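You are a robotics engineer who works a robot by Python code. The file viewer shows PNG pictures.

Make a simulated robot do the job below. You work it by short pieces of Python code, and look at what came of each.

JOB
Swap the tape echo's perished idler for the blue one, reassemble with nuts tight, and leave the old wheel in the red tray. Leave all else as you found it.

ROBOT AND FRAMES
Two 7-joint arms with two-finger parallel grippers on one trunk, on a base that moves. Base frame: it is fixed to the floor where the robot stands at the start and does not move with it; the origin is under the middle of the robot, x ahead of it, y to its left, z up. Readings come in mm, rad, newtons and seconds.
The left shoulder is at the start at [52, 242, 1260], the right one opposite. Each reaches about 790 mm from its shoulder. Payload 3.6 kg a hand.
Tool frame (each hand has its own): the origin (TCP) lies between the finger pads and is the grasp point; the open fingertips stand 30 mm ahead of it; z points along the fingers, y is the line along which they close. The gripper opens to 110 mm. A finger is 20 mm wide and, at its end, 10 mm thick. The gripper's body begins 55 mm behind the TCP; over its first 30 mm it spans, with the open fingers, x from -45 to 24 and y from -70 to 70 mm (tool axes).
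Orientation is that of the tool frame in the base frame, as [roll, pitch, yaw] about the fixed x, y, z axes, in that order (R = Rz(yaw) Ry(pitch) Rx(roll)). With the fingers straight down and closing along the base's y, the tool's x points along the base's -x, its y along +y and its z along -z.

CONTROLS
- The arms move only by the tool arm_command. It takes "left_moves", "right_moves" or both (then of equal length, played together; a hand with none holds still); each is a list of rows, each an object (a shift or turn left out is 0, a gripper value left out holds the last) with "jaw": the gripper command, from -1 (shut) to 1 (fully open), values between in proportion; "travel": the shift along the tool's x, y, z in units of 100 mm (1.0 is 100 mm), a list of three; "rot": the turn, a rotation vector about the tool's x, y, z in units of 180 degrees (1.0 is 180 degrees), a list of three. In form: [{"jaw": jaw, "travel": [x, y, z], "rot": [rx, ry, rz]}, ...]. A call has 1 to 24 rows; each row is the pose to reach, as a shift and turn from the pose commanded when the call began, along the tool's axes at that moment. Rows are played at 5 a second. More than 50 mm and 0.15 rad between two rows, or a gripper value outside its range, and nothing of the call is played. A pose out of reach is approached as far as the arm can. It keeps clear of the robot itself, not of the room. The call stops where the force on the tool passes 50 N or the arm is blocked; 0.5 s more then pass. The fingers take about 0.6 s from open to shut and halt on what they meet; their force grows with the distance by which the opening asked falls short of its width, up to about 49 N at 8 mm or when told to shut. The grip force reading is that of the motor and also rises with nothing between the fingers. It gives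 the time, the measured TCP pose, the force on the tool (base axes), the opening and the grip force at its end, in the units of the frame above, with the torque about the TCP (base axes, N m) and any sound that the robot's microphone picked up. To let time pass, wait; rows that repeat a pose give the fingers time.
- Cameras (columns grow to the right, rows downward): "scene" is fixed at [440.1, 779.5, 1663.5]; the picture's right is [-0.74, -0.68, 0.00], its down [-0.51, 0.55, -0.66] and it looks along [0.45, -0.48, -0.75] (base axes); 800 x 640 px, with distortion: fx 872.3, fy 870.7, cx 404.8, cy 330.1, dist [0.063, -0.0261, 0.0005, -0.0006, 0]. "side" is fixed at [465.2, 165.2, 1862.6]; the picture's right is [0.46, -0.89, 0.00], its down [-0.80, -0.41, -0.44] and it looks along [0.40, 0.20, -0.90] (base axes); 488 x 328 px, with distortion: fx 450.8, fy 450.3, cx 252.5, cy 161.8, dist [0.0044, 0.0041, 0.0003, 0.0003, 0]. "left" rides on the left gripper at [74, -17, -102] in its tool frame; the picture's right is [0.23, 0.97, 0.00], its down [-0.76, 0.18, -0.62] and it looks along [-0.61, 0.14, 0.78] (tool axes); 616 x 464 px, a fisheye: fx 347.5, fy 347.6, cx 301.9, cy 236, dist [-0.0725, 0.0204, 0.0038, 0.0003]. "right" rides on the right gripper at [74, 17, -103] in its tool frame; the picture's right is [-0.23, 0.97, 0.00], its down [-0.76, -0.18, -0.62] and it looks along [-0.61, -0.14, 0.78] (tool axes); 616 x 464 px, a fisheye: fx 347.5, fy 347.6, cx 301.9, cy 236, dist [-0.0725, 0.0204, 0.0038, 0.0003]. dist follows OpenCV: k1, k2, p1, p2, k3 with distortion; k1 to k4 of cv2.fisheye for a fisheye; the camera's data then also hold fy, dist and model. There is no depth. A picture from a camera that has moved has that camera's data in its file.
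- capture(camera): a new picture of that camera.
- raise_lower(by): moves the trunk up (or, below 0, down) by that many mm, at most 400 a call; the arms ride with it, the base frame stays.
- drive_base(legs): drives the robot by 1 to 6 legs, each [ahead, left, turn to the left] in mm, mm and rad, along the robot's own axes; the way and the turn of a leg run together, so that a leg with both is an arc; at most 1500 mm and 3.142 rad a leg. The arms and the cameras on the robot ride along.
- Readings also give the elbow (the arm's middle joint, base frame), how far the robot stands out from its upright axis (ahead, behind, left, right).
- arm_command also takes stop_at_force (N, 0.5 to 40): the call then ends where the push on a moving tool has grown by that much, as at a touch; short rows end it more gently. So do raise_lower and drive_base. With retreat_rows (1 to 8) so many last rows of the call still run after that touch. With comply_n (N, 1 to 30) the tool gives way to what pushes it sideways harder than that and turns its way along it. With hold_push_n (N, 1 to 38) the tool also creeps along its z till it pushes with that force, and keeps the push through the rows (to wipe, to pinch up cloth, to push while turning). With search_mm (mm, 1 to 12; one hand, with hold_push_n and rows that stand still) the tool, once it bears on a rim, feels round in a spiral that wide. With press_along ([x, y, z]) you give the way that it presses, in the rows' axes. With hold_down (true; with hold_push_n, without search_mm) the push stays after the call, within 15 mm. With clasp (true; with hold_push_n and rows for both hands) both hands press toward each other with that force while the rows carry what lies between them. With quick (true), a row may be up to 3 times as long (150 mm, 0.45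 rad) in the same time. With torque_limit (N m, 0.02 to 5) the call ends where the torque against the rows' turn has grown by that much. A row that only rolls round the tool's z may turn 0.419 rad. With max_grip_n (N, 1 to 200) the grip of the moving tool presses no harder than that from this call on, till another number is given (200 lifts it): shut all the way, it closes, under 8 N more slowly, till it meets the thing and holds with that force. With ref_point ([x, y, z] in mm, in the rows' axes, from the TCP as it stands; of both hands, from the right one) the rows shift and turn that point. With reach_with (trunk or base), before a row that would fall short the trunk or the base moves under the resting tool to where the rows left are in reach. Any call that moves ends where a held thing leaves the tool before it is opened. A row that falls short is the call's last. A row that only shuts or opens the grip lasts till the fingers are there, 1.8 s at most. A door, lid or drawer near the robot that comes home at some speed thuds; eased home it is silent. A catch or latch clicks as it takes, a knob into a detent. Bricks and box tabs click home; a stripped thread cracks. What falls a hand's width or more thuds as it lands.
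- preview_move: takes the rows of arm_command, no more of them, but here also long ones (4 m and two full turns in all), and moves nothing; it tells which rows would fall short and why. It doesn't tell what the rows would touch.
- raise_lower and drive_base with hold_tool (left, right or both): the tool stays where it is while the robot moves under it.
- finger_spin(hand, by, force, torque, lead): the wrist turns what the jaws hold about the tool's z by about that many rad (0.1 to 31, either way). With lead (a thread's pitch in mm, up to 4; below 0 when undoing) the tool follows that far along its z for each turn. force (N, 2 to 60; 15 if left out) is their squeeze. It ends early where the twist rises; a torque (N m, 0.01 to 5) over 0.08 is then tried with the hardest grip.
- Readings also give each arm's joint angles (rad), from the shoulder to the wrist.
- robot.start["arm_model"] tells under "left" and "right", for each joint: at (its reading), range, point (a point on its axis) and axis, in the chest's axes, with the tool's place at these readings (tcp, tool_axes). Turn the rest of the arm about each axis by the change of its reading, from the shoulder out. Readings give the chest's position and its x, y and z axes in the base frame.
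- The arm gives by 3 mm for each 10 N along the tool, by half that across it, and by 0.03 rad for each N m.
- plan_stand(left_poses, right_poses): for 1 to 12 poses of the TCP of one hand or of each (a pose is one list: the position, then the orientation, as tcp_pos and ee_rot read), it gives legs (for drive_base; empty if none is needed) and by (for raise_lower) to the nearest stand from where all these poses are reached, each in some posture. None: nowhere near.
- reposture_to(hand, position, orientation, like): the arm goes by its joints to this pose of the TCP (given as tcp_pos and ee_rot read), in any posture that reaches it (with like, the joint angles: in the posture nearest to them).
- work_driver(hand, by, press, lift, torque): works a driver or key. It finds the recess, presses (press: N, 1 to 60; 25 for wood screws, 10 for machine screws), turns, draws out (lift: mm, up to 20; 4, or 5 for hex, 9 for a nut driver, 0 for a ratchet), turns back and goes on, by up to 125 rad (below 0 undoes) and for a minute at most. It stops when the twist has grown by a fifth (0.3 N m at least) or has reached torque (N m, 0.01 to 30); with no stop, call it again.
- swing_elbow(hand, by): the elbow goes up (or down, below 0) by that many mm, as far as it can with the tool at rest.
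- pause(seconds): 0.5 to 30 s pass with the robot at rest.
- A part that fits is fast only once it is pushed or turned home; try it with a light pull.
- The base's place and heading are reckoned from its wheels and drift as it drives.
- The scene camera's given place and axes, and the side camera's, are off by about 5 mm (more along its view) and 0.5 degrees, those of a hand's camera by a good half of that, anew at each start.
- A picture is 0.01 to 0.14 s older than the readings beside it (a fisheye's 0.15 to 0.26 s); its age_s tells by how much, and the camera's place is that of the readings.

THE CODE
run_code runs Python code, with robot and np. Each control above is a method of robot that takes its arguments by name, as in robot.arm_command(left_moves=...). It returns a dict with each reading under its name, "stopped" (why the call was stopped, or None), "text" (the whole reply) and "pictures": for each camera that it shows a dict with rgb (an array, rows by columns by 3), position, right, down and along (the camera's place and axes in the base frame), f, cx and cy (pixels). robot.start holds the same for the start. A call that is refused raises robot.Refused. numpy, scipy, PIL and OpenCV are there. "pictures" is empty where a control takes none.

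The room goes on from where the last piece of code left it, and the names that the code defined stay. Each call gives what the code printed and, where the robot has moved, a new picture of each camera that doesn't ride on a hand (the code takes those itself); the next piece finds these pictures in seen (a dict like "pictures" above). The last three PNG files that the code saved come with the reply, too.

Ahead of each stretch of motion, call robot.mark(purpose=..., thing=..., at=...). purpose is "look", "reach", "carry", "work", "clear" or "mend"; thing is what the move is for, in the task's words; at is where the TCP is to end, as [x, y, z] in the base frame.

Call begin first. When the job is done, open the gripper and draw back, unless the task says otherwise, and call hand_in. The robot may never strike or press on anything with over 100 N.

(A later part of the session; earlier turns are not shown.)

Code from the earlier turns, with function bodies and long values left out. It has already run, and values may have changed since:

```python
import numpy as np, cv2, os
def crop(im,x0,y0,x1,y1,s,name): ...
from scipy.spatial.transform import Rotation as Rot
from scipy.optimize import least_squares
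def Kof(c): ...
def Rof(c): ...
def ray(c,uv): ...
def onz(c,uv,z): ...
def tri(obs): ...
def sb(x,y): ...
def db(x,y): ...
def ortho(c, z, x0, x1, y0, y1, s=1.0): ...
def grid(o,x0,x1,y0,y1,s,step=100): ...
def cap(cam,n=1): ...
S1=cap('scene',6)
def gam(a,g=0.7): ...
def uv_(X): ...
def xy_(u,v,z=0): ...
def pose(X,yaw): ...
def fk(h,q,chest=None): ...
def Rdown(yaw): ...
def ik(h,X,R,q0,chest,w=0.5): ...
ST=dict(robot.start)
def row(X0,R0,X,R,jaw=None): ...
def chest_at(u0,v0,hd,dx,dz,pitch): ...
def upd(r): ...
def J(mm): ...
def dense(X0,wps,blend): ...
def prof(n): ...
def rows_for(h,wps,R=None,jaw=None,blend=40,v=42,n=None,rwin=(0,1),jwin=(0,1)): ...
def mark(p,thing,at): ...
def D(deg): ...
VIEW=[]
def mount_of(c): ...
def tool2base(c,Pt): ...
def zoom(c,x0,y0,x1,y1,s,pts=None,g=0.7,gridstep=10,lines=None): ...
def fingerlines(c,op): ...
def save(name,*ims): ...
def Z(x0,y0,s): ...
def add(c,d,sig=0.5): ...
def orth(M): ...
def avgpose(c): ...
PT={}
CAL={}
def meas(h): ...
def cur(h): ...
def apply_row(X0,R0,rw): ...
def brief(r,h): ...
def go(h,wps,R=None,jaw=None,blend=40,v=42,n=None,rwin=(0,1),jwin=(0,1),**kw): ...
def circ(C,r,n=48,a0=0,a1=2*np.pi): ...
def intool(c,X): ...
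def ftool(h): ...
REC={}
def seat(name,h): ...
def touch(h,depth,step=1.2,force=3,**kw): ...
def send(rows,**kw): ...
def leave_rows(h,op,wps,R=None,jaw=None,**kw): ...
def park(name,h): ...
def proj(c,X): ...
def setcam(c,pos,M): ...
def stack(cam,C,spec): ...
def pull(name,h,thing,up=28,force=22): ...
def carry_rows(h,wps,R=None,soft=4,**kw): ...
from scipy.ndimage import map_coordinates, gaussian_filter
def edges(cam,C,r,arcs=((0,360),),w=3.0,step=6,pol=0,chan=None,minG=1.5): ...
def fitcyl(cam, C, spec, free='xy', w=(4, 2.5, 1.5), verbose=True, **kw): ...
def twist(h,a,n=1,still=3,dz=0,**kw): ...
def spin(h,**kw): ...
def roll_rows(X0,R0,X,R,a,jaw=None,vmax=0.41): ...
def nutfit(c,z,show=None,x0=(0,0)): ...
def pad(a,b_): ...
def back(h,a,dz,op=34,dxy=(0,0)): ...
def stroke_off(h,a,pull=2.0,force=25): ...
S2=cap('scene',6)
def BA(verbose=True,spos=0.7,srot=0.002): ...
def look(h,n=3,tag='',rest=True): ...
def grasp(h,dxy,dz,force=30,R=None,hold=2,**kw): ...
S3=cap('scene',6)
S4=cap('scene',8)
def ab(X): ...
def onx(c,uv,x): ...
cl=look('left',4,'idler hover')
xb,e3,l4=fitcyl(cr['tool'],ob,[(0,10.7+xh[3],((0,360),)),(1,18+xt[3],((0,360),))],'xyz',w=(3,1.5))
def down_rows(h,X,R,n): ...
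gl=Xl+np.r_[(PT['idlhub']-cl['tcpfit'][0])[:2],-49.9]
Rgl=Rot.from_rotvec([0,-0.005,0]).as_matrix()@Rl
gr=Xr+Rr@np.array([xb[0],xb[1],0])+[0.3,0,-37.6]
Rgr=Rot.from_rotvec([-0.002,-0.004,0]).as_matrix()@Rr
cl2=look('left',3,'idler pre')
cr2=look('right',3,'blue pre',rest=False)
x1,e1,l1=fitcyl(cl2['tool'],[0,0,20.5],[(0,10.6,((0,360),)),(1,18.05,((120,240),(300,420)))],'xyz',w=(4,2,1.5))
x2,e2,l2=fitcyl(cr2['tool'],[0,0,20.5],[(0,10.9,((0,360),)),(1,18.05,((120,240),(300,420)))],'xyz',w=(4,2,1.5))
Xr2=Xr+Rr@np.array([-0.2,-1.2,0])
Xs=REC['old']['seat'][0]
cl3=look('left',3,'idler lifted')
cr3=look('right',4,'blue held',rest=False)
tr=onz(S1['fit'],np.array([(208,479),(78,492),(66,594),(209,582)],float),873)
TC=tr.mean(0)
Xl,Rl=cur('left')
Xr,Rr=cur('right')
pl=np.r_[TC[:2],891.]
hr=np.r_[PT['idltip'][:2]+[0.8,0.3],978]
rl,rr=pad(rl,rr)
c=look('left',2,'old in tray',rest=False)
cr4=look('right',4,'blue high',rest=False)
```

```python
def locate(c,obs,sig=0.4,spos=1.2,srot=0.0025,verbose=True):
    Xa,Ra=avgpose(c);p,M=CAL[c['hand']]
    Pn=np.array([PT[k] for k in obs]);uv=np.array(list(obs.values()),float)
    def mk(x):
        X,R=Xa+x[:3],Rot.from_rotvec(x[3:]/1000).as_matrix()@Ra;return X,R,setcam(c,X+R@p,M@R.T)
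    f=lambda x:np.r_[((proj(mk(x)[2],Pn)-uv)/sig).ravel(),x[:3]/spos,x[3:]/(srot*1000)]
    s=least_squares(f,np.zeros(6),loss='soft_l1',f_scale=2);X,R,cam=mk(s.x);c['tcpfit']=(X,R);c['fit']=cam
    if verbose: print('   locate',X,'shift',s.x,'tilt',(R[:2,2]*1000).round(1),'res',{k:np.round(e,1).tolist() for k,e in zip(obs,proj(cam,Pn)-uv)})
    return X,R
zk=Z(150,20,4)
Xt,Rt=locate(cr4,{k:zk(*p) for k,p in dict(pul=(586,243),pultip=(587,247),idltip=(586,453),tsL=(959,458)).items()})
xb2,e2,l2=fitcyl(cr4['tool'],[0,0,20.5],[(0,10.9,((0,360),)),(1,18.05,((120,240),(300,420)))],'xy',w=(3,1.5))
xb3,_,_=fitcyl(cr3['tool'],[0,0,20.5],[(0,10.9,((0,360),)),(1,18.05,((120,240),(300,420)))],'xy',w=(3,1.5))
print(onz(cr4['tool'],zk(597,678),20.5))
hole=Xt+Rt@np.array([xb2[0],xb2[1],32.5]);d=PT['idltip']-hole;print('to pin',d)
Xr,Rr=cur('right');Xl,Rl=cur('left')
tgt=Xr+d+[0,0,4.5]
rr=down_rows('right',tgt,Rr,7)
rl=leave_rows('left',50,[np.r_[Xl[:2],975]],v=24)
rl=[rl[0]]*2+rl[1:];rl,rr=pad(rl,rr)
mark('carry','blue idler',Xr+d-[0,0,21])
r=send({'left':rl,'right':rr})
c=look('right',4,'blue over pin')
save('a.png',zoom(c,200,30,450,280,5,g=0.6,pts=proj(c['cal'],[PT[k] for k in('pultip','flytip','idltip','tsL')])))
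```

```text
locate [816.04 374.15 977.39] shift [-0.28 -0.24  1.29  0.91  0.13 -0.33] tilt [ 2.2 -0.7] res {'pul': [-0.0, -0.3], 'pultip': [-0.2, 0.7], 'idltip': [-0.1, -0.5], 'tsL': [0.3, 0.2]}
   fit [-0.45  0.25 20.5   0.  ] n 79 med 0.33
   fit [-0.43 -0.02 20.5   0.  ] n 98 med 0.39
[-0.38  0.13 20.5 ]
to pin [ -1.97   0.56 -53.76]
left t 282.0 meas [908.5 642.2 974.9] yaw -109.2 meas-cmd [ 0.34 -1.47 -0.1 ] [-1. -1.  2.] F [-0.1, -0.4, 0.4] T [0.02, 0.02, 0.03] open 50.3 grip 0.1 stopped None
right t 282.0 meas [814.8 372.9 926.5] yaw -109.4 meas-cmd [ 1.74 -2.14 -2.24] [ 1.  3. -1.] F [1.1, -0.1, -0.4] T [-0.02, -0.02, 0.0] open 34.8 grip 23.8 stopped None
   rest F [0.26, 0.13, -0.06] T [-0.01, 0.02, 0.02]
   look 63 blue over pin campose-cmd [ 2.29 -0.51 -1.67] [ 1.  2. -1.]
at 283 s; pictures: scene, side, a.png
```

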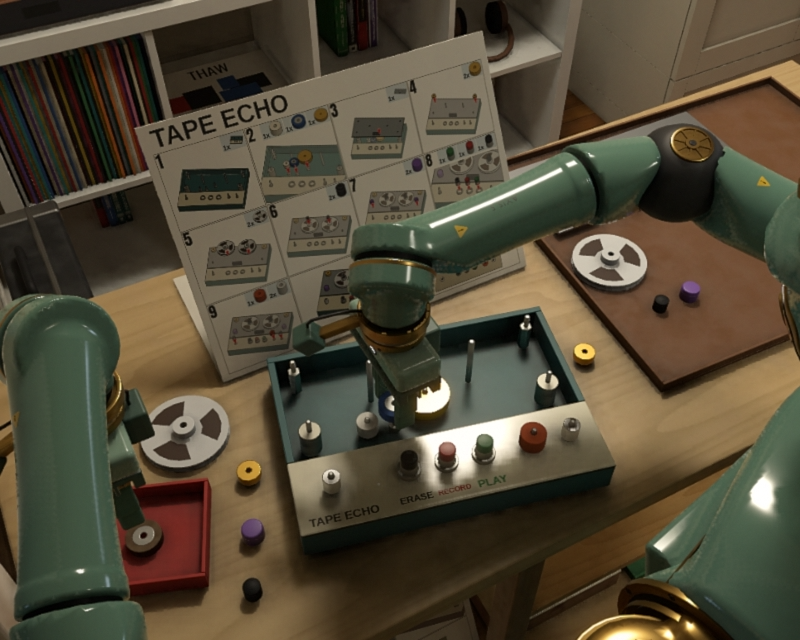

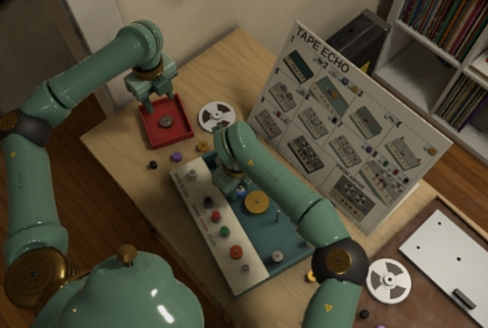

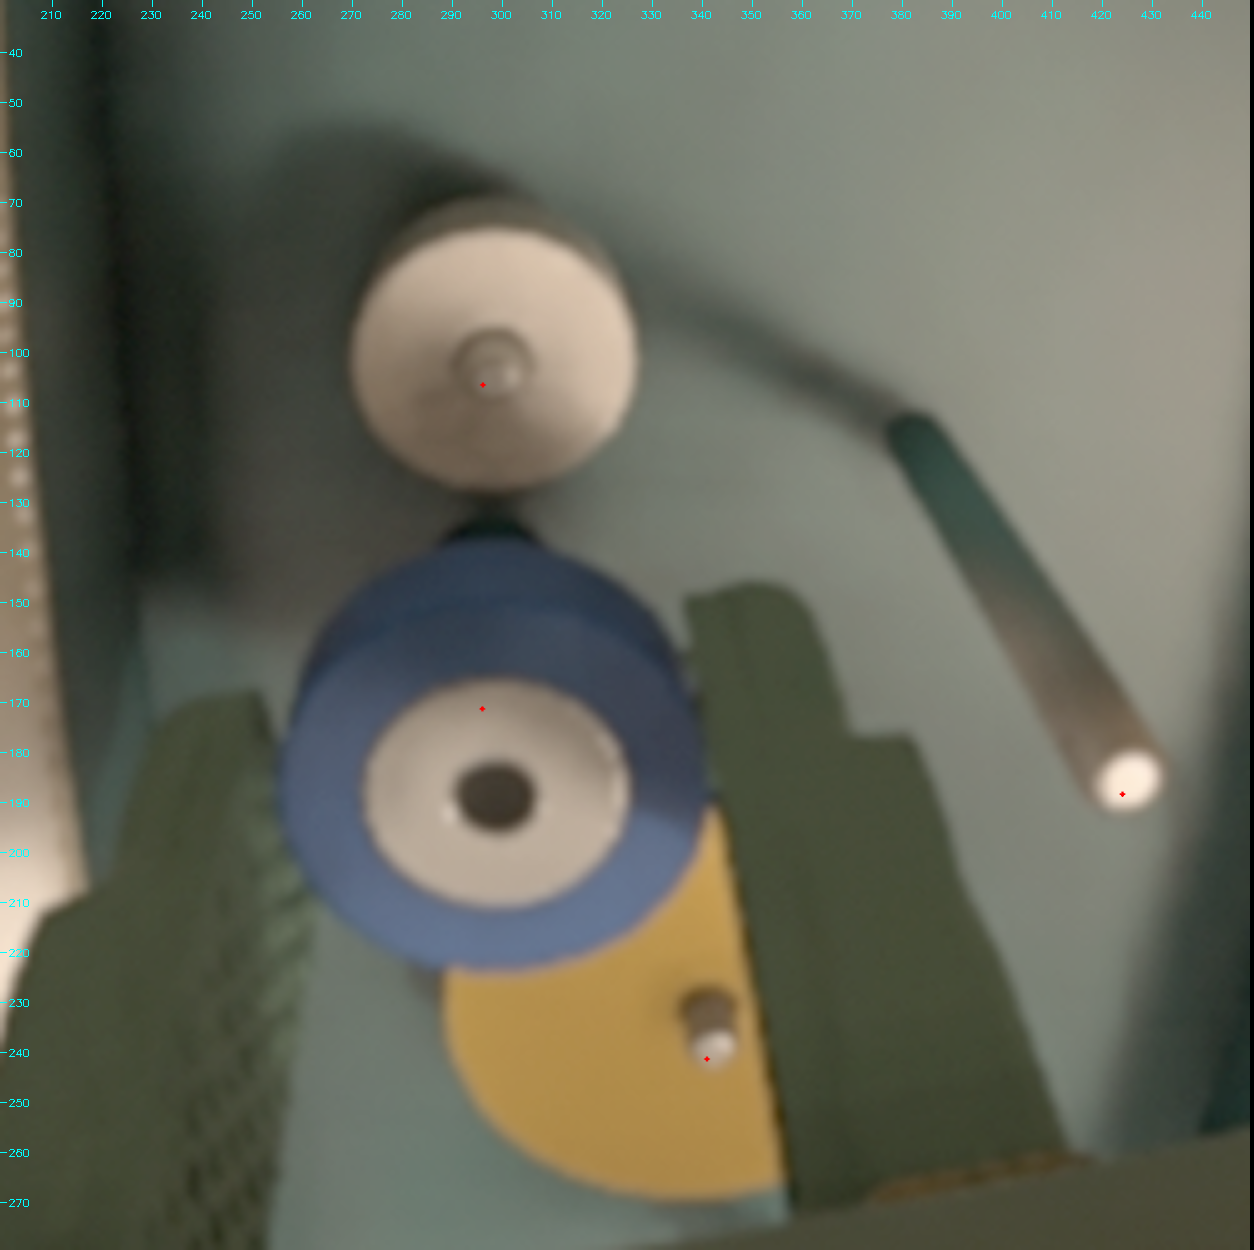

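```python
zk=Z(200,30,5)
Xt,Rt=locate(c,{k:zk(*p) for k,p in dict(pul=(494,363),pultip=(494,375),flytip=(712,1048),tsL=(1129,780)).items()})
hole=Xt+Rt@np.array([-0.42,0.12,32.5]);d=PT['idltip']-hole;print('to pin',d)
assert np.hypot(*d[:2])<2
def insert(h,dxy,zs_,force=6,**kw):
    X0,R0=cur(h)
    return send({h:[row(X0,R0,X0+[dxy[0],dxy[1],-z],R0) for z in zs_]},stop_at_force=force,**kw)
gap=-d[2];full=gap+21.1
zs_=[0.5,1.5]+list(np.arange(gap-1.5,gap+3,1.3))+list(np.arange(gap+4.5,full-2,3))+[full-1.5,full-0.5,full+0.5,full+1.5,full+2.5]
print(np.round(zs_,1))
z0=cur('right')[0][2]
r=insert('right',d[:2],zs_,force=5);print('went',z0-cur('right')[0][2],'of',full)
c=look('right',4,'blue seated?')
save('a.png',zoom(c,200,60,450,290,5,g=0.6))
```

```text
locate [814.22 373.94 928.26] shift [-0.91  0.28  1.43  0.23 -0.49  1.06] tilt [ 3.2 -1.4] res {'pul': [-0.2, -0.6], 'pultip': [-0.0, 0.4], 'flytip': [0.3, 0.0], 'tsL': [-0.1, 0.1]}
to pin [-0.07  0.72 -4.63]
[ 0.5  1.5  3.1  4.4  5.7  7.   9.1 12.1 15.1 18.1 21.1 24.2 25.2 26.2 27.2 28.2]
right t 286.4 meas [814.2 374.8 901.7] yaw -109.4 meas-cmd [ 1.21 -0.96  0.01] [-1.  3. -1.] F [-0.9, -0.7, -1.4] T [-0.03, 0.02, -0.04] open 34.8 grip 24.1 stopped stopped in row 16 (right hand): the force on the tool changed by as much as was asked; the commanded pose now lies on the row's line, as far along as the tool got
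   >> stopped in row 16 (right hand): the force on the tool changed by as much as was asked; the commanded pose now lies on the row's line, as far along as the tool got
went 27.055006411713748 of 25.73000641171368
   rest F [-1.13, -1.64, 0.11] T [-0.07, 0.0, -0.04]
   look 64 blue seated? campose-cmd [ 1.98 -0.74  0.2 ] [ 1.  3. -2.]
at 287 s; pictures: scene, side, a.png
```

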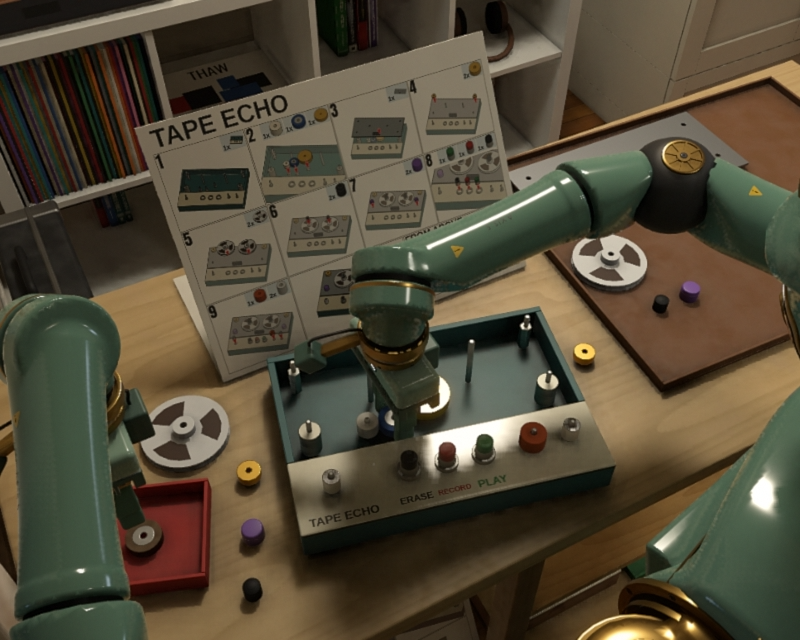

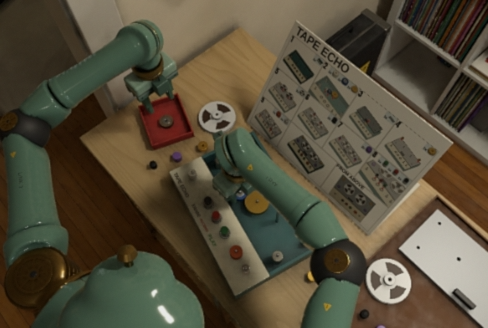

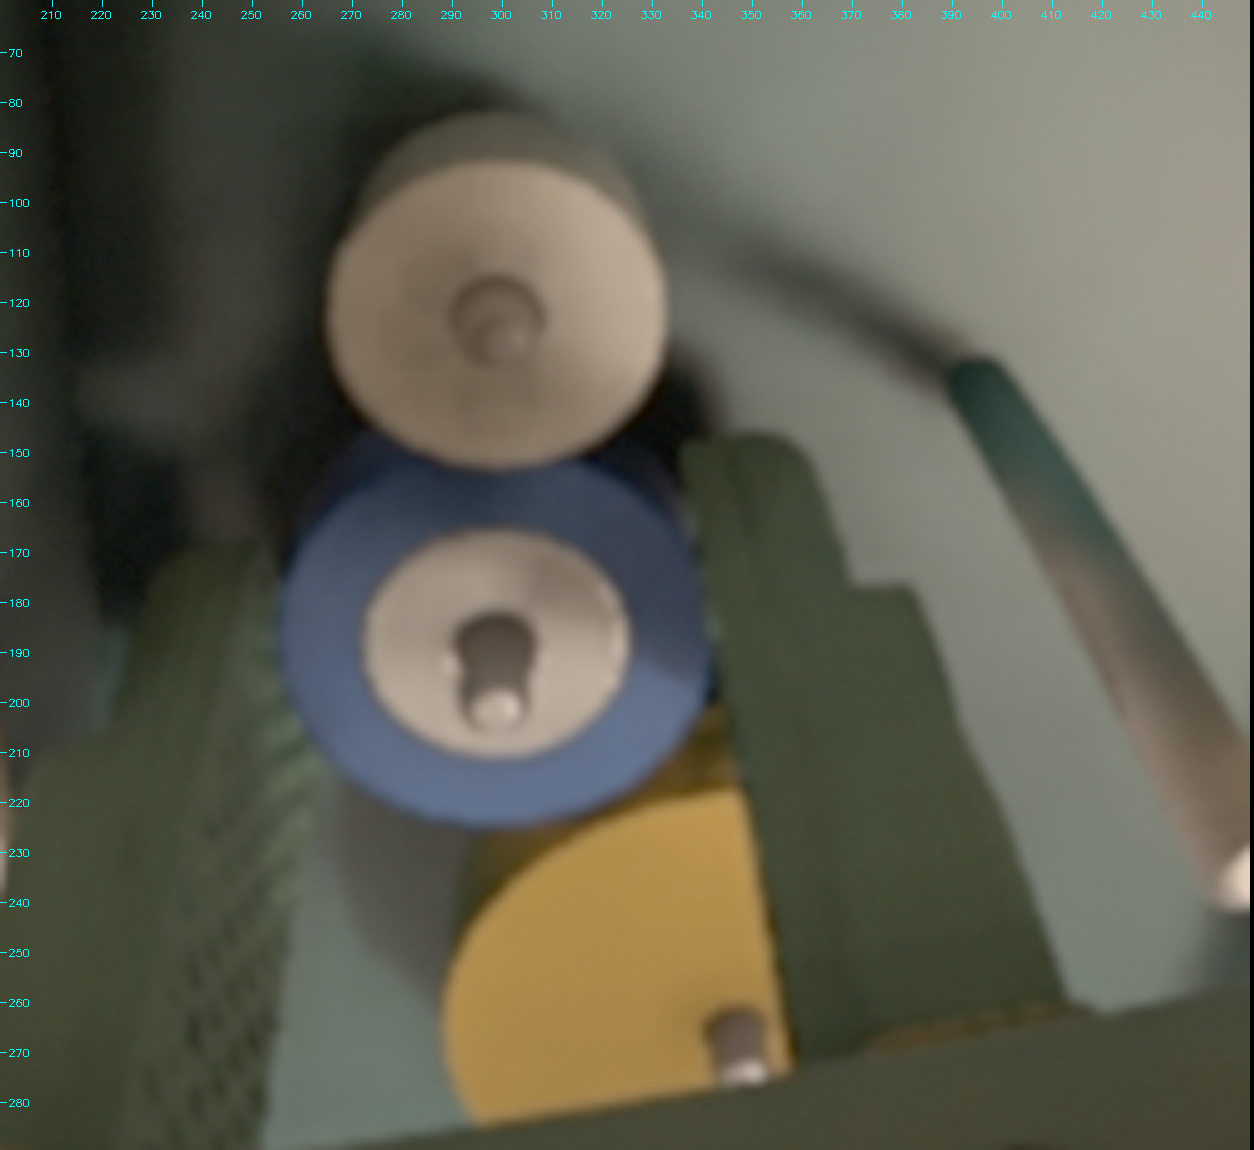

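```python
X=cur('right')[0];Xp,Rp_=REC['deck']['park']
pre=Xp+[-1.5,0.5,2.0]
mark('reach','deck plate',Xp)
rows=leave_rows('right',44,[np.r_[X[:2],992],xy_(700,330,992),np.r_[pre[:2],965],pre],Rp_,jaw=30,blend=[18,80,30],v=44,jwin=(0.3,1))
print(len(rows))
r=send({'right':rows})
c=look('right',4,'deck pre')
S5=cap('scene',6)
save('a.png',zoom(S5,345,360,465,455,7,g=0.6),zoom(S4,345,360,465,455,7,g=0.6))
def blob(c,uv,rad=14):
    x0,y0=int(uv[0])-rad,max(int(uv[1])-rad,0);g=c['rgb'][y0:int(uv[1])+rad+1,x0:x0+2*rad+1].astype(float).mean(2)
    bg=np.percentile(g,85);lo=g.min();m=(g<(bg+lo)/2).astype(np.uint8)
    n,lab=cv2.connectedComponents(m);iy,ix=np.unravel_index(np.argmin(g+1e3*(np.hypot(*np.meshgrid(np.arange(g.shape[1])+x0-uv[0],np.arange(g.shape[0])+y0-uv[1]))>rad*0.6)),g.shape)
    mm=cv2.dilate((lab==lab[iy,ix]).astype(np.uint8),np.ones((3,3),np.uint8))
    w=np.clip((bg-g)/(bg-lo)*1.3-0.15,0,1)*mm;yy,xx=np.mgrid[:g.shape[0],:g.shape[1]]
    return np.array([(w*xx).sum()/w.sum()+x0,(w*yy).sum()/w.sum()+y0])
pv=REC['deck']['parkview']
for v in (pv,c):
    a,b_=blob(v,(431,22),16),blob(v,(443,242),10);print(a,b_)
    for z in (32,34): 
        A,B=onz(v['tool'],a,z),onz(v['tool'],b_,z);print('  ',A,B,np.linalg.norm(A-B))
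crop(gam(c['rgb'],.8),0,0,616,464,2,'b.png')
```

```text
19
right t 291.3 meas [ 818.  -161.4  899.6] yaw -110.6 meas-cmd [-0.46  0.33 -0.51] [ 3.  2. -2.] F [-0.5, -0.4, 0.1] T [0.0, -0.01, -0.02] open 29.7 grip 0.0 stopped None
   rest F [-0.12, 0.22, 0.08] T [0.0, 0.0, 0.0]
   look 65 deck pre campose-cmd [ 1.93 -1.14 -1.39] [ 3.  0. -2.]
[430.97  21.72] [442.69 243.88]
   [58.61 66.97 32.  ] [-56.9   66.76  32.  ] 115.51290018479169
   [58.42 67.7  34.  ] [-58.81  67.48  34.  ] 117.23212615719875
[430.64  22.73] [443.  244.1]
   [58.19 66.76 32.  ] [-57.11  66.95  32.  ] 115.29781484433816
   [57.99 67.48 34.  ] [-59.02  67.68  34.  ] 117.01383961321739
at 292 s; pictures: scene, side, a.png, b.png
```

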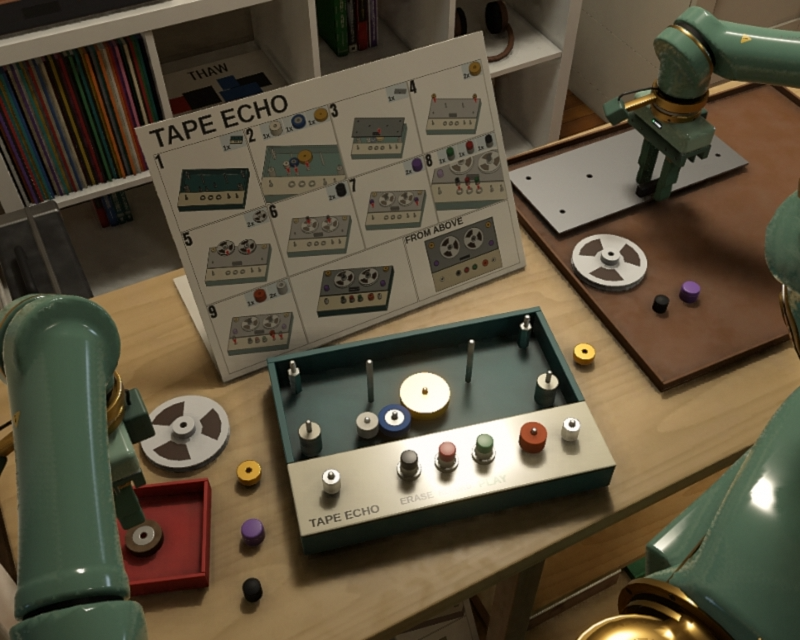

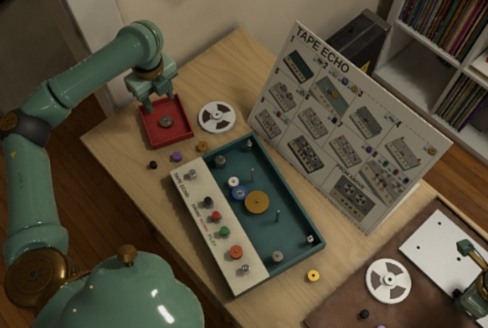

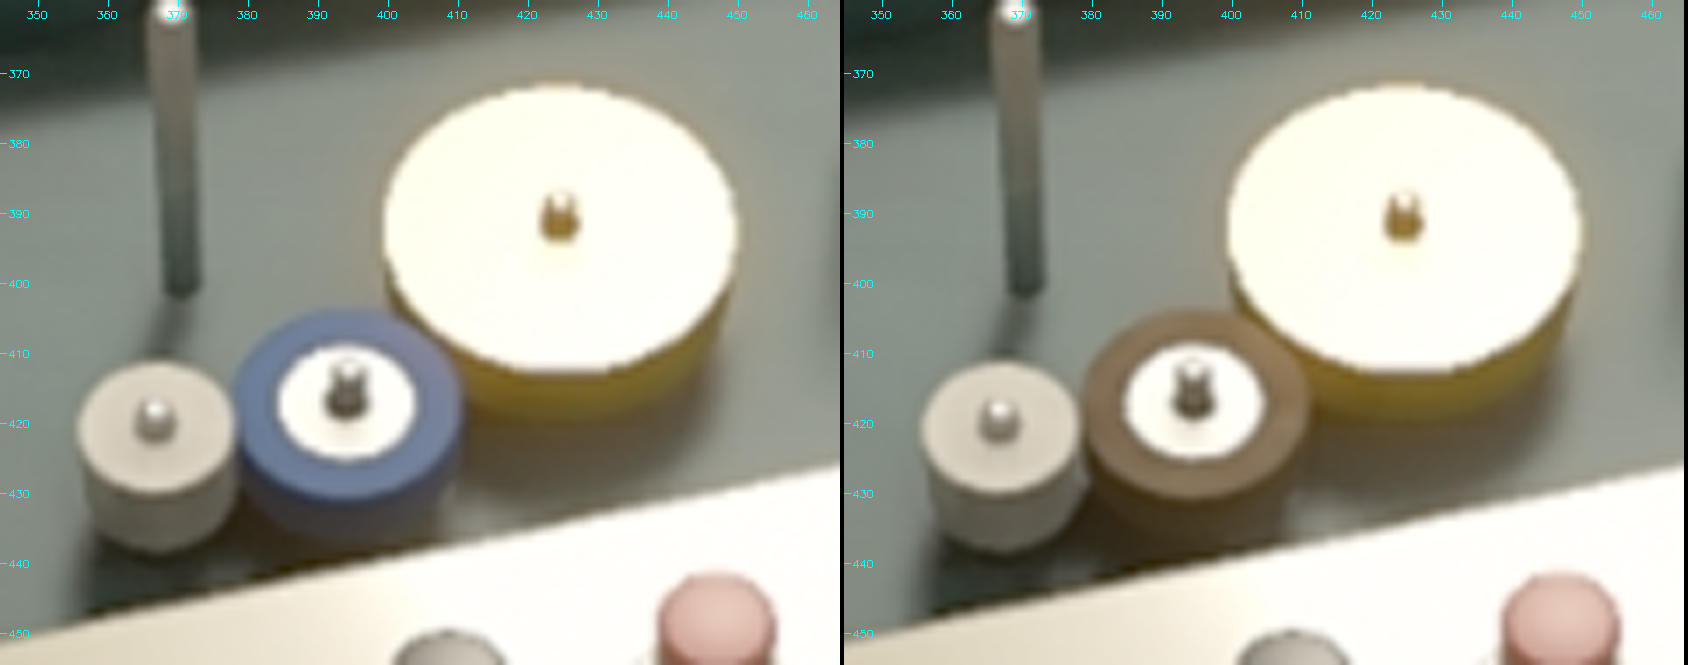

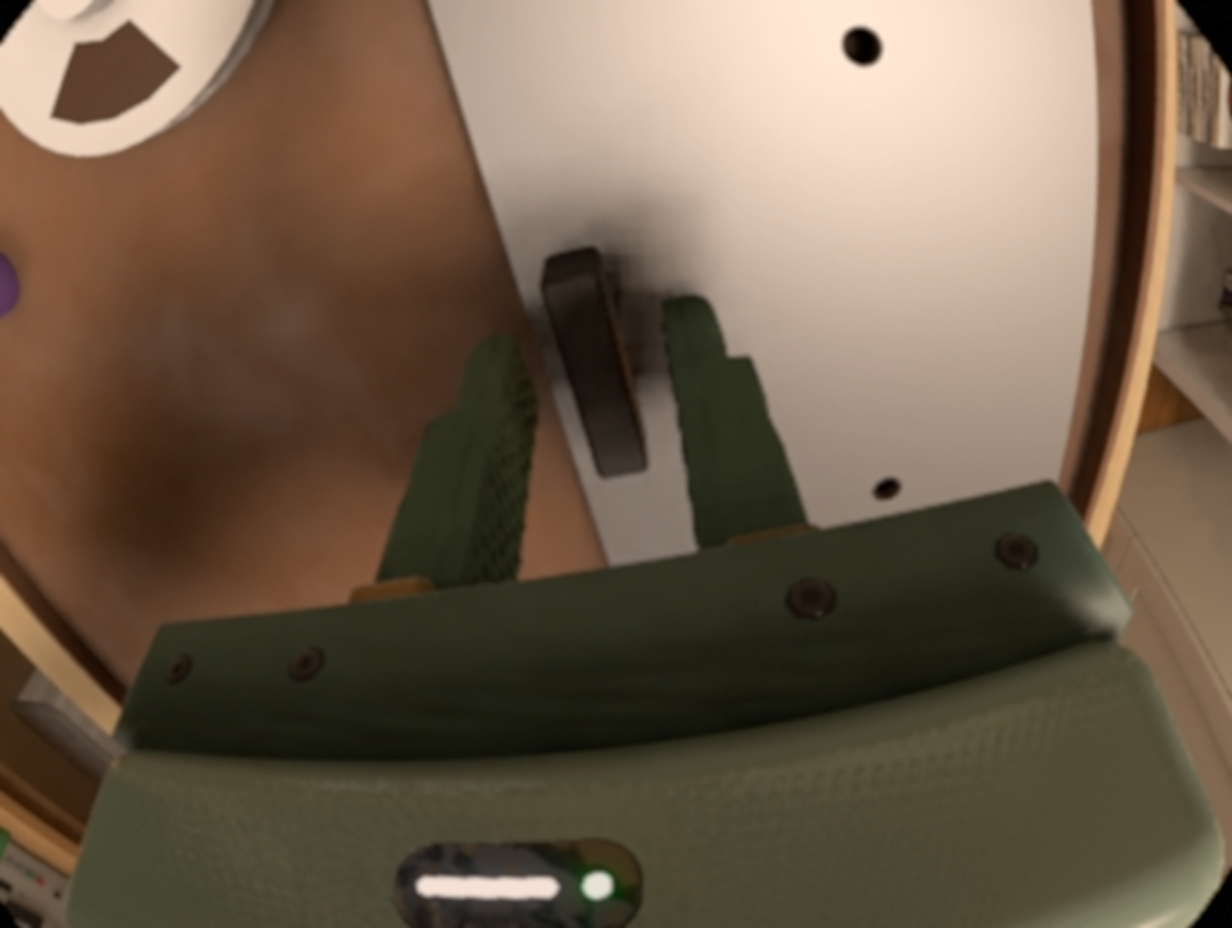

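```python
r=grasp('right',(-0.3,0.0),0.1,force=200,hold=2)
assert 10<ST['right_opening']<13
X=cur('right')[0];Xu,Ru=REC['deck']['up'];tgt=Xu+[-1.8,0.3,2.5]
rows=rows_for('right',[np.r_[X[:2],965],xy_(665,150,994),np.r_[tgt[:2],994],tgt],Ru,blend=[35,70,14],v=38,rwin=(0.4,0.9))
X0,R0=cur('right');worst=1e9
for w in rows:
    Xw,Rw=apply_row(X0,R0,w)
    for t in np.linspace(-163,163,12):
        p=uv_(Xw+Rw@np.array([t,128,33]))
        if p[1]>345: worst=min(worst,790+0.585*(p[2]-854)-p[0])
print(len(rows),'sheet clearance',worst);assert worst>35
mark('carry','deck plate',REC['deck']['seat'][0])
r=send({'right':rows})
c=look('right',4,'deck over pins');g=REC['deck']['upview']
save('c.png',zoom(g,410,0,455,45,12,g=0.7),zoom(c,410,0,455,45,12,g=0.7))
save('a.png',zoom(g,420,225,465,265,12,g=0.7),zoom(c,420,225,465,265,12,g=0.7))
save('b.png',zoom(g,100,50,260,260,4,g=0.7),zoom(c,100,50,260,260,4,g=0.7))
```

```text
right t 293.1 meas [ 818.5 -161.1  899.7] yaw -110.6 meas-cmd [ 0.14  0.91 -0.31] [ 1.  0. -1.] F [-1.4, 0.0, 1.6] T [-0.04, 0.18, 0.01] open 11.7 grip 48.1 stopped None
20 sheet clearance 66.95578166743394
right t 297.5 meas [775.2 352.4 972.2] yaw -123.1 meas-cmd [ 3.81 -0.75 -1.1 ] [3. 7. 1.] F [-0.1, 0.4, -4.5] T [0.16, 0.19, 0.0] open 11.7 grip 48.4 stopped None
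   rest F [-0.26, -0.12, -4.62] T [0.15, 0.19, 0.0]
   look 66 deck over pins campose-cmd [ 4.1   0.11 -1.27] [ 4.  9. -0.]
at 298 s; pictures: scene, side, c.png, a.png, b.png
```

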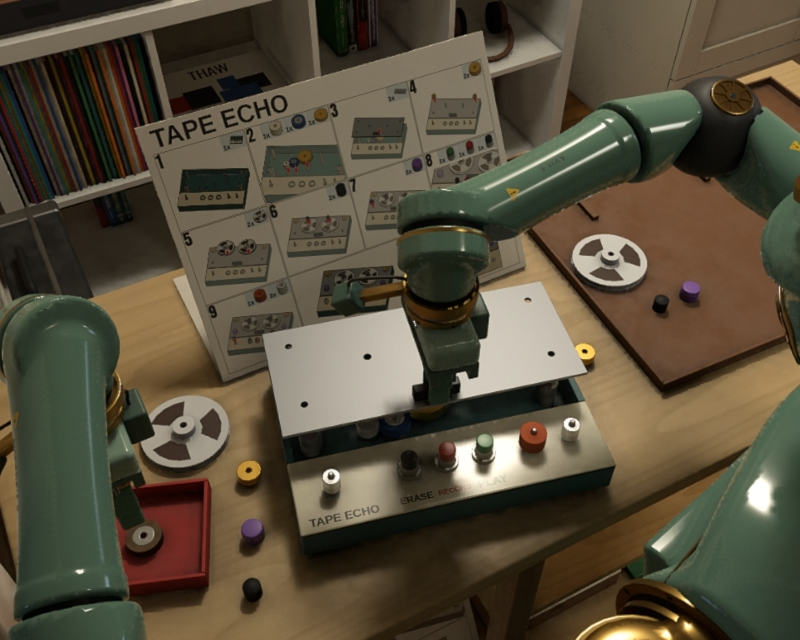

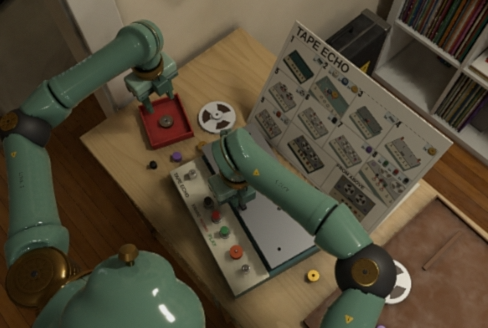

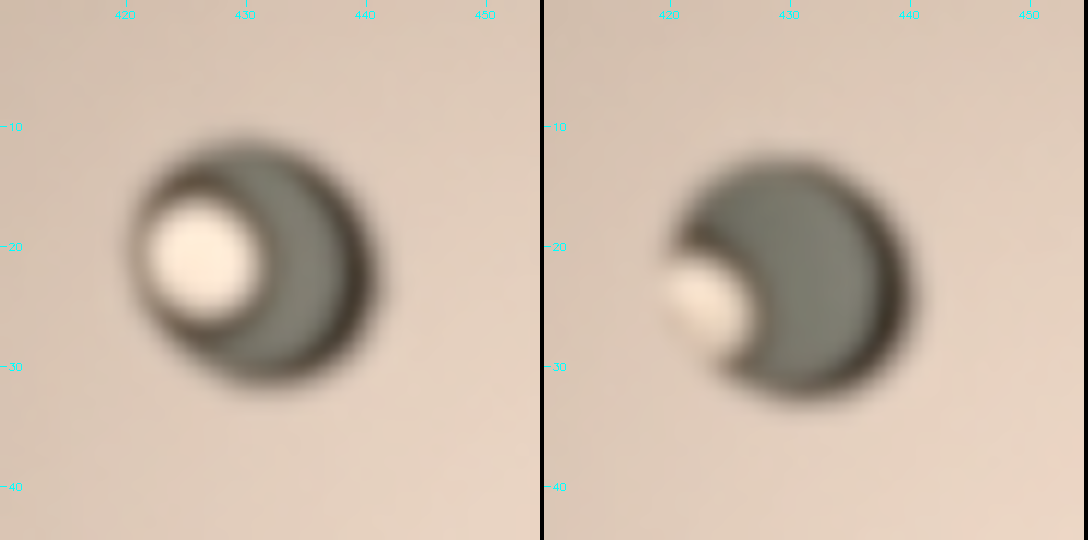

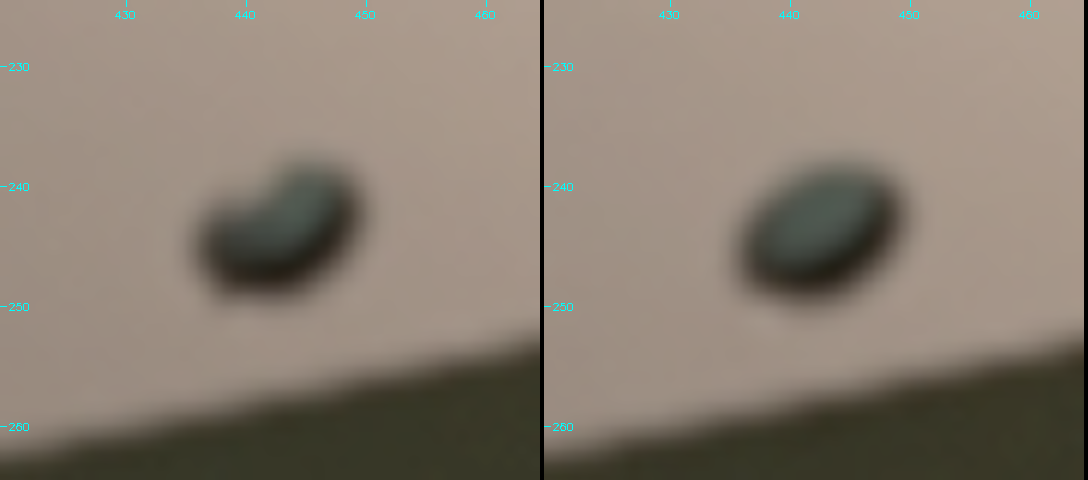

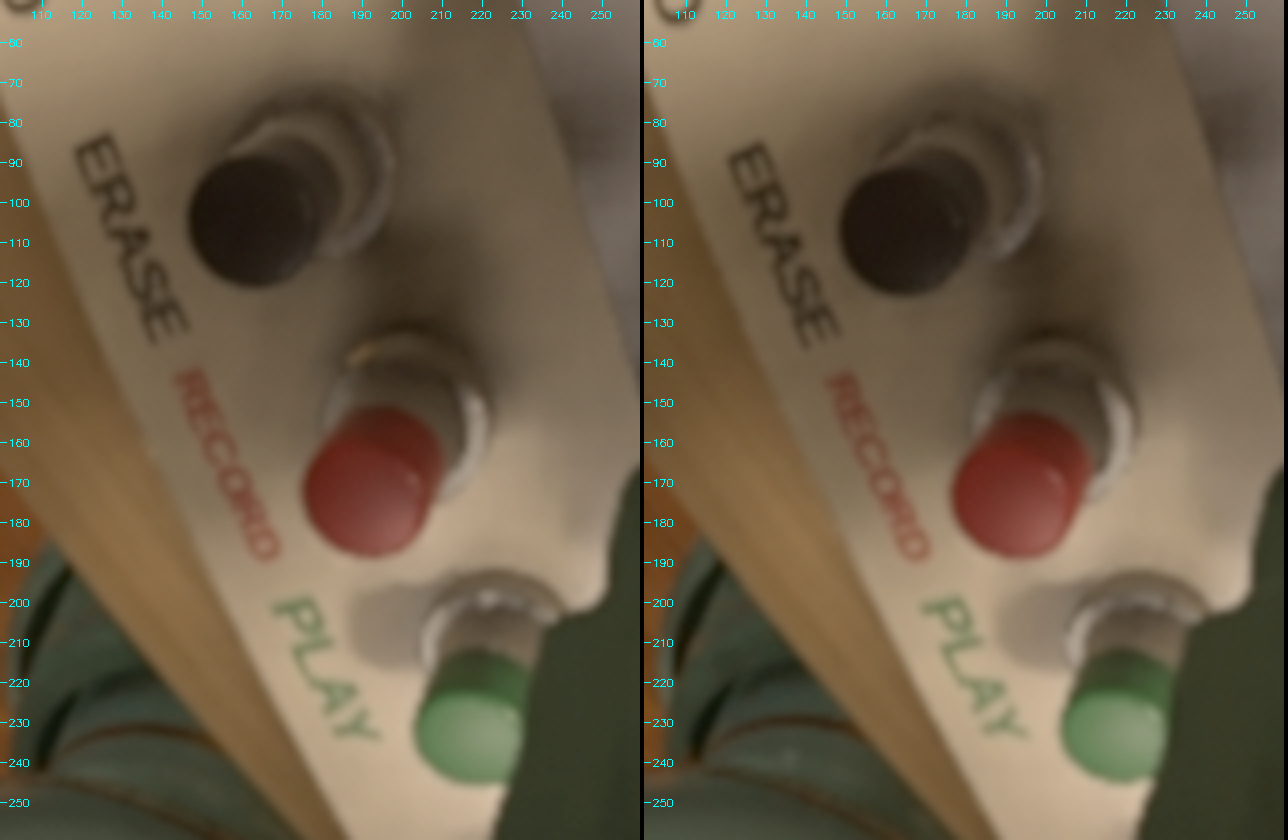

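```python
def hp(c):
    if 'hp' not in c:
        g=np.log(c['rgb'].astype(np.float32).mean(2)+12);c['hp']=gaussian_filter(g,0.8)-gaussian_filter(g,3.5)
    return c['hp']
def track(ref,c,uv,half=12,guess=None,search=10):
    a,b_=hp(ref),hp(c);x,y=int(round(uv[0])),int(round(uv[1]))
    gx,gy=(x,y) if guess is None else (int(round(guess[0])),int(round(guess[1])))
    B=np.pad(b_,40);A=np.pad(a,40)
    t=A[y+40-half:y+41+half,x+40-half:x+41+half];w=B[gy+40-half-search:gy+41+half+search,gx+40-half-search:gx+41+half+search]
    m=cv2.matchTemplate(w,t,cv2.TM_CCOEFF_NORMED);iy,ix=np.unravel_index(m.argmax(),m.shape)
    p0=np.array([gx+ix-search,gy+iy-search],float)
    yy,xx=np.mgrid[-half:half+1,-half:half+1];wt=np.exp(-(xx**2+yy**2)/(2*(half*.7)**2))
    def f(p):
        v=map_coordinates(b_,[p[1]+yy,p[0]+xx],order=3,mode='nearest');return (wt*(v*p[2]+p[3]-t)).ravel()
    s=least_squares(f,np.r_[p0,1,0],loss='soft_l1',f_scale=0.01)
    return s.x[:2]+np.array(uv)-[x,y],float(m.max())
def relpose(ref,c,feats,pose0=None,sig=0.25,spos=1.5,srot=0.003,half=12,verbose=True):
    # feats: list of (uv in ref, z or 3D point or 'sheet')
    X0,R0=pose0 if pose0 is not None else ref.get('tcpfit',None) or avgpose(ref);p,M=CAL[c['hand']]
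    cr_=setcam(ref,X0+R0@p,M@R0.T);Xa,Ra=avgpose(c);Xr,Rr=avgpose(ref)
    Xa,Ra=Xa+(X0-Xr),Ra@Rr.T@R0
    ca=setcam(c,Xa+Ra@p,M@Ra.T);Pn=[];uv=[]
    for q,z in feats:
        if isinstance(z,str):
            n=np.cross(PT['shBR']-PT['shBL'],PT['shTL']-PT['shBL']);d=ray(cr_,q);Pw=cr_['position']+d*((PT['shBL']-cr_['position'])@n)/(d@n)
        else: Pw=onz(cr_,q,z)
        w,sc=track(ref,c,q,half,proj(ca,Pw))
        if sc>0.6: Pn.append(Pw);uv.append(w)
        elif verbose: print('   drop',q,round(sc,2))
    Pn,uv=np.array(Pn),np.array(uv)
    def mk(x):
        X,R=Xa+x[:3],Rot.from_rotvec(x[3:]/1000).as_matrix()@Ra;return X,R,setcam(c,X+R@p,M@R.T)
    f=lambda x:np.r_[((proj(mk(x)[2],Pn)-uv)/sig).ravel(),x[:3]/spos,x[3:]/(srot*1000)]
    s=least_squares(f,np.zeros(6),loss='cauchy',f_scale=2);X,R,cam=mk(s.x);c['tcpfit']=(X,R);c['fit']=cam
    if verbose: print('   rel dX',X-X0,'drot',Rot.from_matrix(R@R0.T).as_rotvec()*1000,'shift',s.x,'res',np.round(np.linalg.norm(proj(cam,Pn)-uv,axis=1),2))
    return X,R
HH=VIEW[50];g=REC['deck']['upview']
DF=[((125,92),895),((140,125),895),((150,148),895),((163,183),895),((175,205),895),((188,228),895),((104,45),895),((95,18),895),((160,108),925),((190,175),925),((584,18),'sheet'),((582,64),'sheet'),((597,92),'sheet'),((575,205),'sheet'),((598,180),'sheet'),((572,228),'sheet')]
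Xg,Rg=relpose(HH,g,[(track(g,HH,q,12,None,14)[0],z) for q,z in DF],pose0=HH['tcpfit'],sig=0.4)
Xt,Rt=relpose(g,c,DF,pose0=(Xg,Rg))
def ringfit(v,uv,z,r=4):
    x,e,l=fitcyl(v['tool'],onz(v['tool'],uv,z),[(0,r,((0,360),),1)],'xy',w=(2,1.5),verbose=False,step=12);return x[:3]
for v,(X_,R_) in ((g,(Xg,Rg)),(c,(Xt,Rt))):
    hl_,hr_=ringfit(v,(430,22),32.5),ringfit(v,(442.7,243.7),32.5)
    print('holes in tool',hl_,hr_);print(' hole-pin',X_+R_@hl_-PT['tsL'],X_+R_@hr_-PT['tsR'],'tilt',R_[:2,2]*1000)
S6=cap('scene',6)
for q in [(289,348),(369,358),(305,406),(528,301),(552,355)]:
    w,sc=track(S3,S6,q,6);print(q,w-q,round(sc,2),onz(S1['fit'],w,939.3)-onz(S1['fit'],q,937.5))
```

```text
rel dX [ 1.52 -0.62  7.32] drot [-1.21  0.48  1.91] shift [-0.42  0.02 -0.3   0.16 -0.91 -0.72] res [0.15 0.03 0.08 0.15 0.18 0.08 0.14 0.11 0.32 0.44 0.13 0.14 0.16 0.09 0.2  0.12]
   rel dX [2.67 0.77 2.87] drot [4.07 7.4  0.38] shift [-0.3   0.56  0.72  0.43  0.09 -0.07] res [0.07 0.11 0.01 0.04 0.08 0.05 0.13 0.17 0.28 0.49 0.05 0.03 0.06 0.03 0.09 0.05]
holes in tool [58.69 66.48 32.5 ] [-57.41  67.09  32.5 ]
 hole-pin [-0.36  0.4   5.02] [-0.18 -0.3   5.08] tilt [ 0.29 -0.41]
holes in tool [58.52 66.95 32.5 ] [-57.5   66.93  32.5 ]
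 hole-pin [2.37 0.93 7.29] [2.1  0.63 7.43] tilt [-7.11  3.67]
(289, 348) [-1.66 -0.97] 0.98 [1.11 1.19 1.8 ]
(369, 358) [-1.65 -1.39] 0.94 [1.6  0.83 1.8 ]
(305, 406) [-1.7  -1.66] 0.97 [1.76 0.54 1.8 ]
(528, 301) [-1.66 -1.85] 0.98 [2.27 0.44 1.8 ]
(552, 355) [-1.54 -2.42] 0.95 [ 2.54 -0.28  1.8 ]
at 298 s; pictures: none, as the robot has not moved
```

```python
def nudge(h,d,drot=(0,0,0),n=3):
    X0,R0=cur(h);R=Rot.from_rotvec(np.array(drot)).as_matrix()@R0
    return send({h:[row(X0,R0,X0+np.array(d)*f,Rot.from_rotvec(np.array(drot)*f).as_matrix()@R0) for f in prof(n)]})
d=Xg-Xt+[0.27,-0.05,0];dr=Rot.from_matrix(Rg@Rt.T).as_rotvec()
r=nudge('right',d,dr)
c=look('right',4,'deck over pins 2')
Xt,Rt=relpose(g,c,DF,pose0=(Xg,Rg))
hl_,hr_=ringfit(c,(430,22),32.5),ringfit(c,(442.7,243.7),32.5)
print('holes in tool',hl_,hr_);eL,eR=Xt+Rt@hl_-PT['tsL'],Xt+Rt@hr_-PT['tsR'];print(' hole-pin',eL,eR,'tilt',Rt[:2,2]*1000)
save('c.png',zoom(g,410,0,455,45,8,g=0.7),zoom(c,410,0,455,45,8,g=0.7),zoom(g,420,225,465,265,8,g=0.7),zoom(c,420,225,465,265,8,g=0.7))
```

```text
right t 298.9 meas [772.3 351.6 969.1] yaw -123.2 meas-cmd [ 3.32 -0.73 -1.33] [ 3.  5. -1.] F [-0.3, 0.4, -4.4] T [0.12, 0.24, -0.01] open 11.7 grip 48.9 stopped None
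   rest F [-0.21, 0.22, -4.98] T [0.15, 0.21, 0.0]
   look 67 deck over pins 2 campose-cmd [ 2.85 -1.66 -0.52] [6. 5. 1.]
   rel dX [-0.94 -0.76 -0.33] drot [ 1.2  -2.21  0.07] shift [-0.63  0.68  0.17  0.6   1.03  0.  ] res [0.03 0.04 0.13 0.05 0.05 0.05 0.06 0.05 0.1  0.2  0.05 0.03 0.02 0.04 0.06 0.05]
holes in tool [58.76 66.42 32.5 ] [-57.56  66.96  32.5 ]
 hole-pin [-1.23 -0.22  4.9 ] [-1.23 -1.07  4.7 ] tilt [2.5  0.79]
at 299 s; pictures: scene, side, c.png
```

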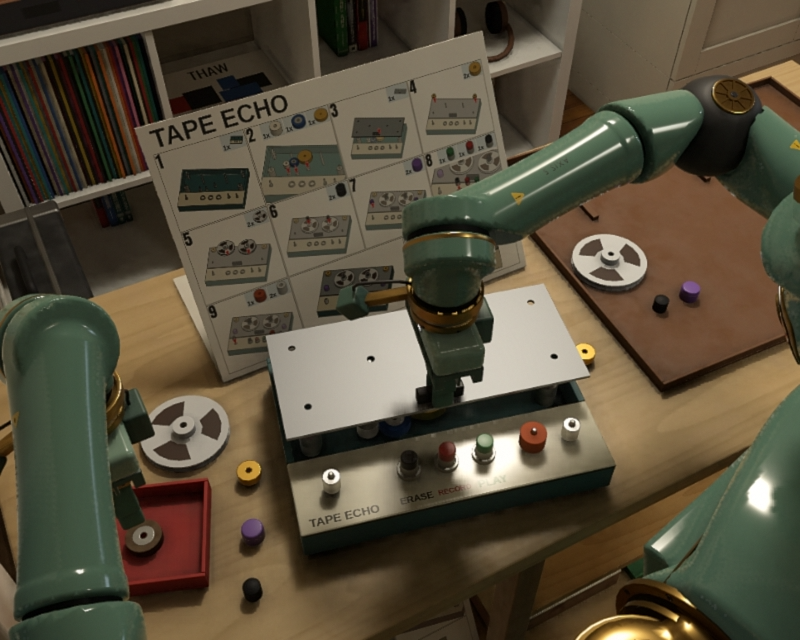

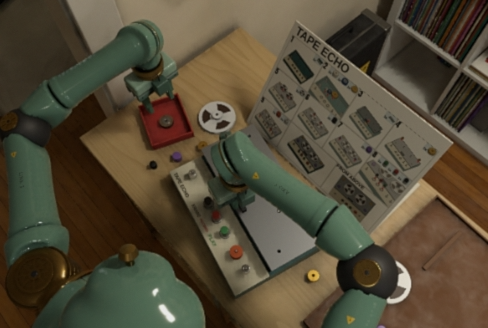

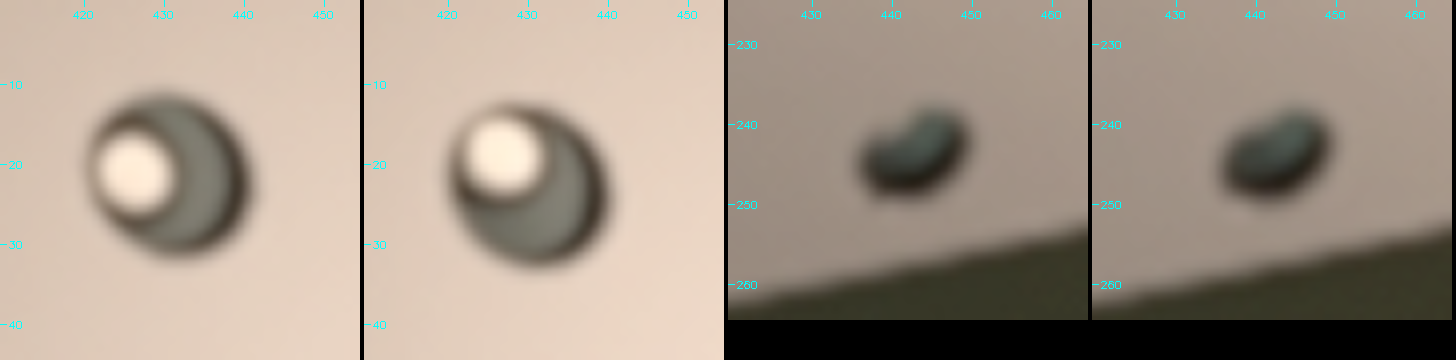

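```python
zs_=[0.3,0.8,1.8,3,4.3,5.8,8.5,12,15.5,18.5,20.5,22,23.5,25,26.5,28.5,31.5,34.5,36.5,37.7,38.8,39.8,40.8]
z0=cur('right')[0][2]
r=insert('right',(0.95,0.55),zs_,force=7);print('went',z0-cur('right')[0][2])
c=look('right',4,'deck seated?');sv=REC['deck']['seatview']
save('c.png',zoom(sv,410,0,480,50,8,g=0.7),zoom(c,410,0,480,50,8,g=0.7))
S6=cap('scene',6)
save('a.png',zoom(S2,255,340,400,480,5,g=0.9),zoom(S6,255,340,400,480,5,g=0.9))
save('b.png',zoom(S2,490,295,610,410,6,g=0.9),zoom(S6,490,295,610,410,6,g=0.9))
```

```text
right t 304.8 meas [770.6 353.  933.4] yaw -123.2 meas-cmd [0.67 0.12 0.01] [2. 4. 0.] F [0.1, 1.0, -2.6] T [0.3, -0.06, 0.1] open 11.7 grip 49.2 stopped stopped in row 23 (right hand): the force on the tool changed by as much as was asked; the commanded pose now lies on the row's line, as far along as the tool got
   >> stopped in row 23 (right hand): the force on the tool changed by as much as was asked; the commanded pose now lies on the row's line, as far along as the tool got
went 37.039999999999964
   rest F [0.7, 1.02, -3.71] T [0.19, 0.12, 0.01]
   look 68 deck seated? campose-cmd [ 0.84 -0.72 -0.55] [ 2.  3. -1.]
at 305 s; pictures: scene, side, c.png, a.png, b.png
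```

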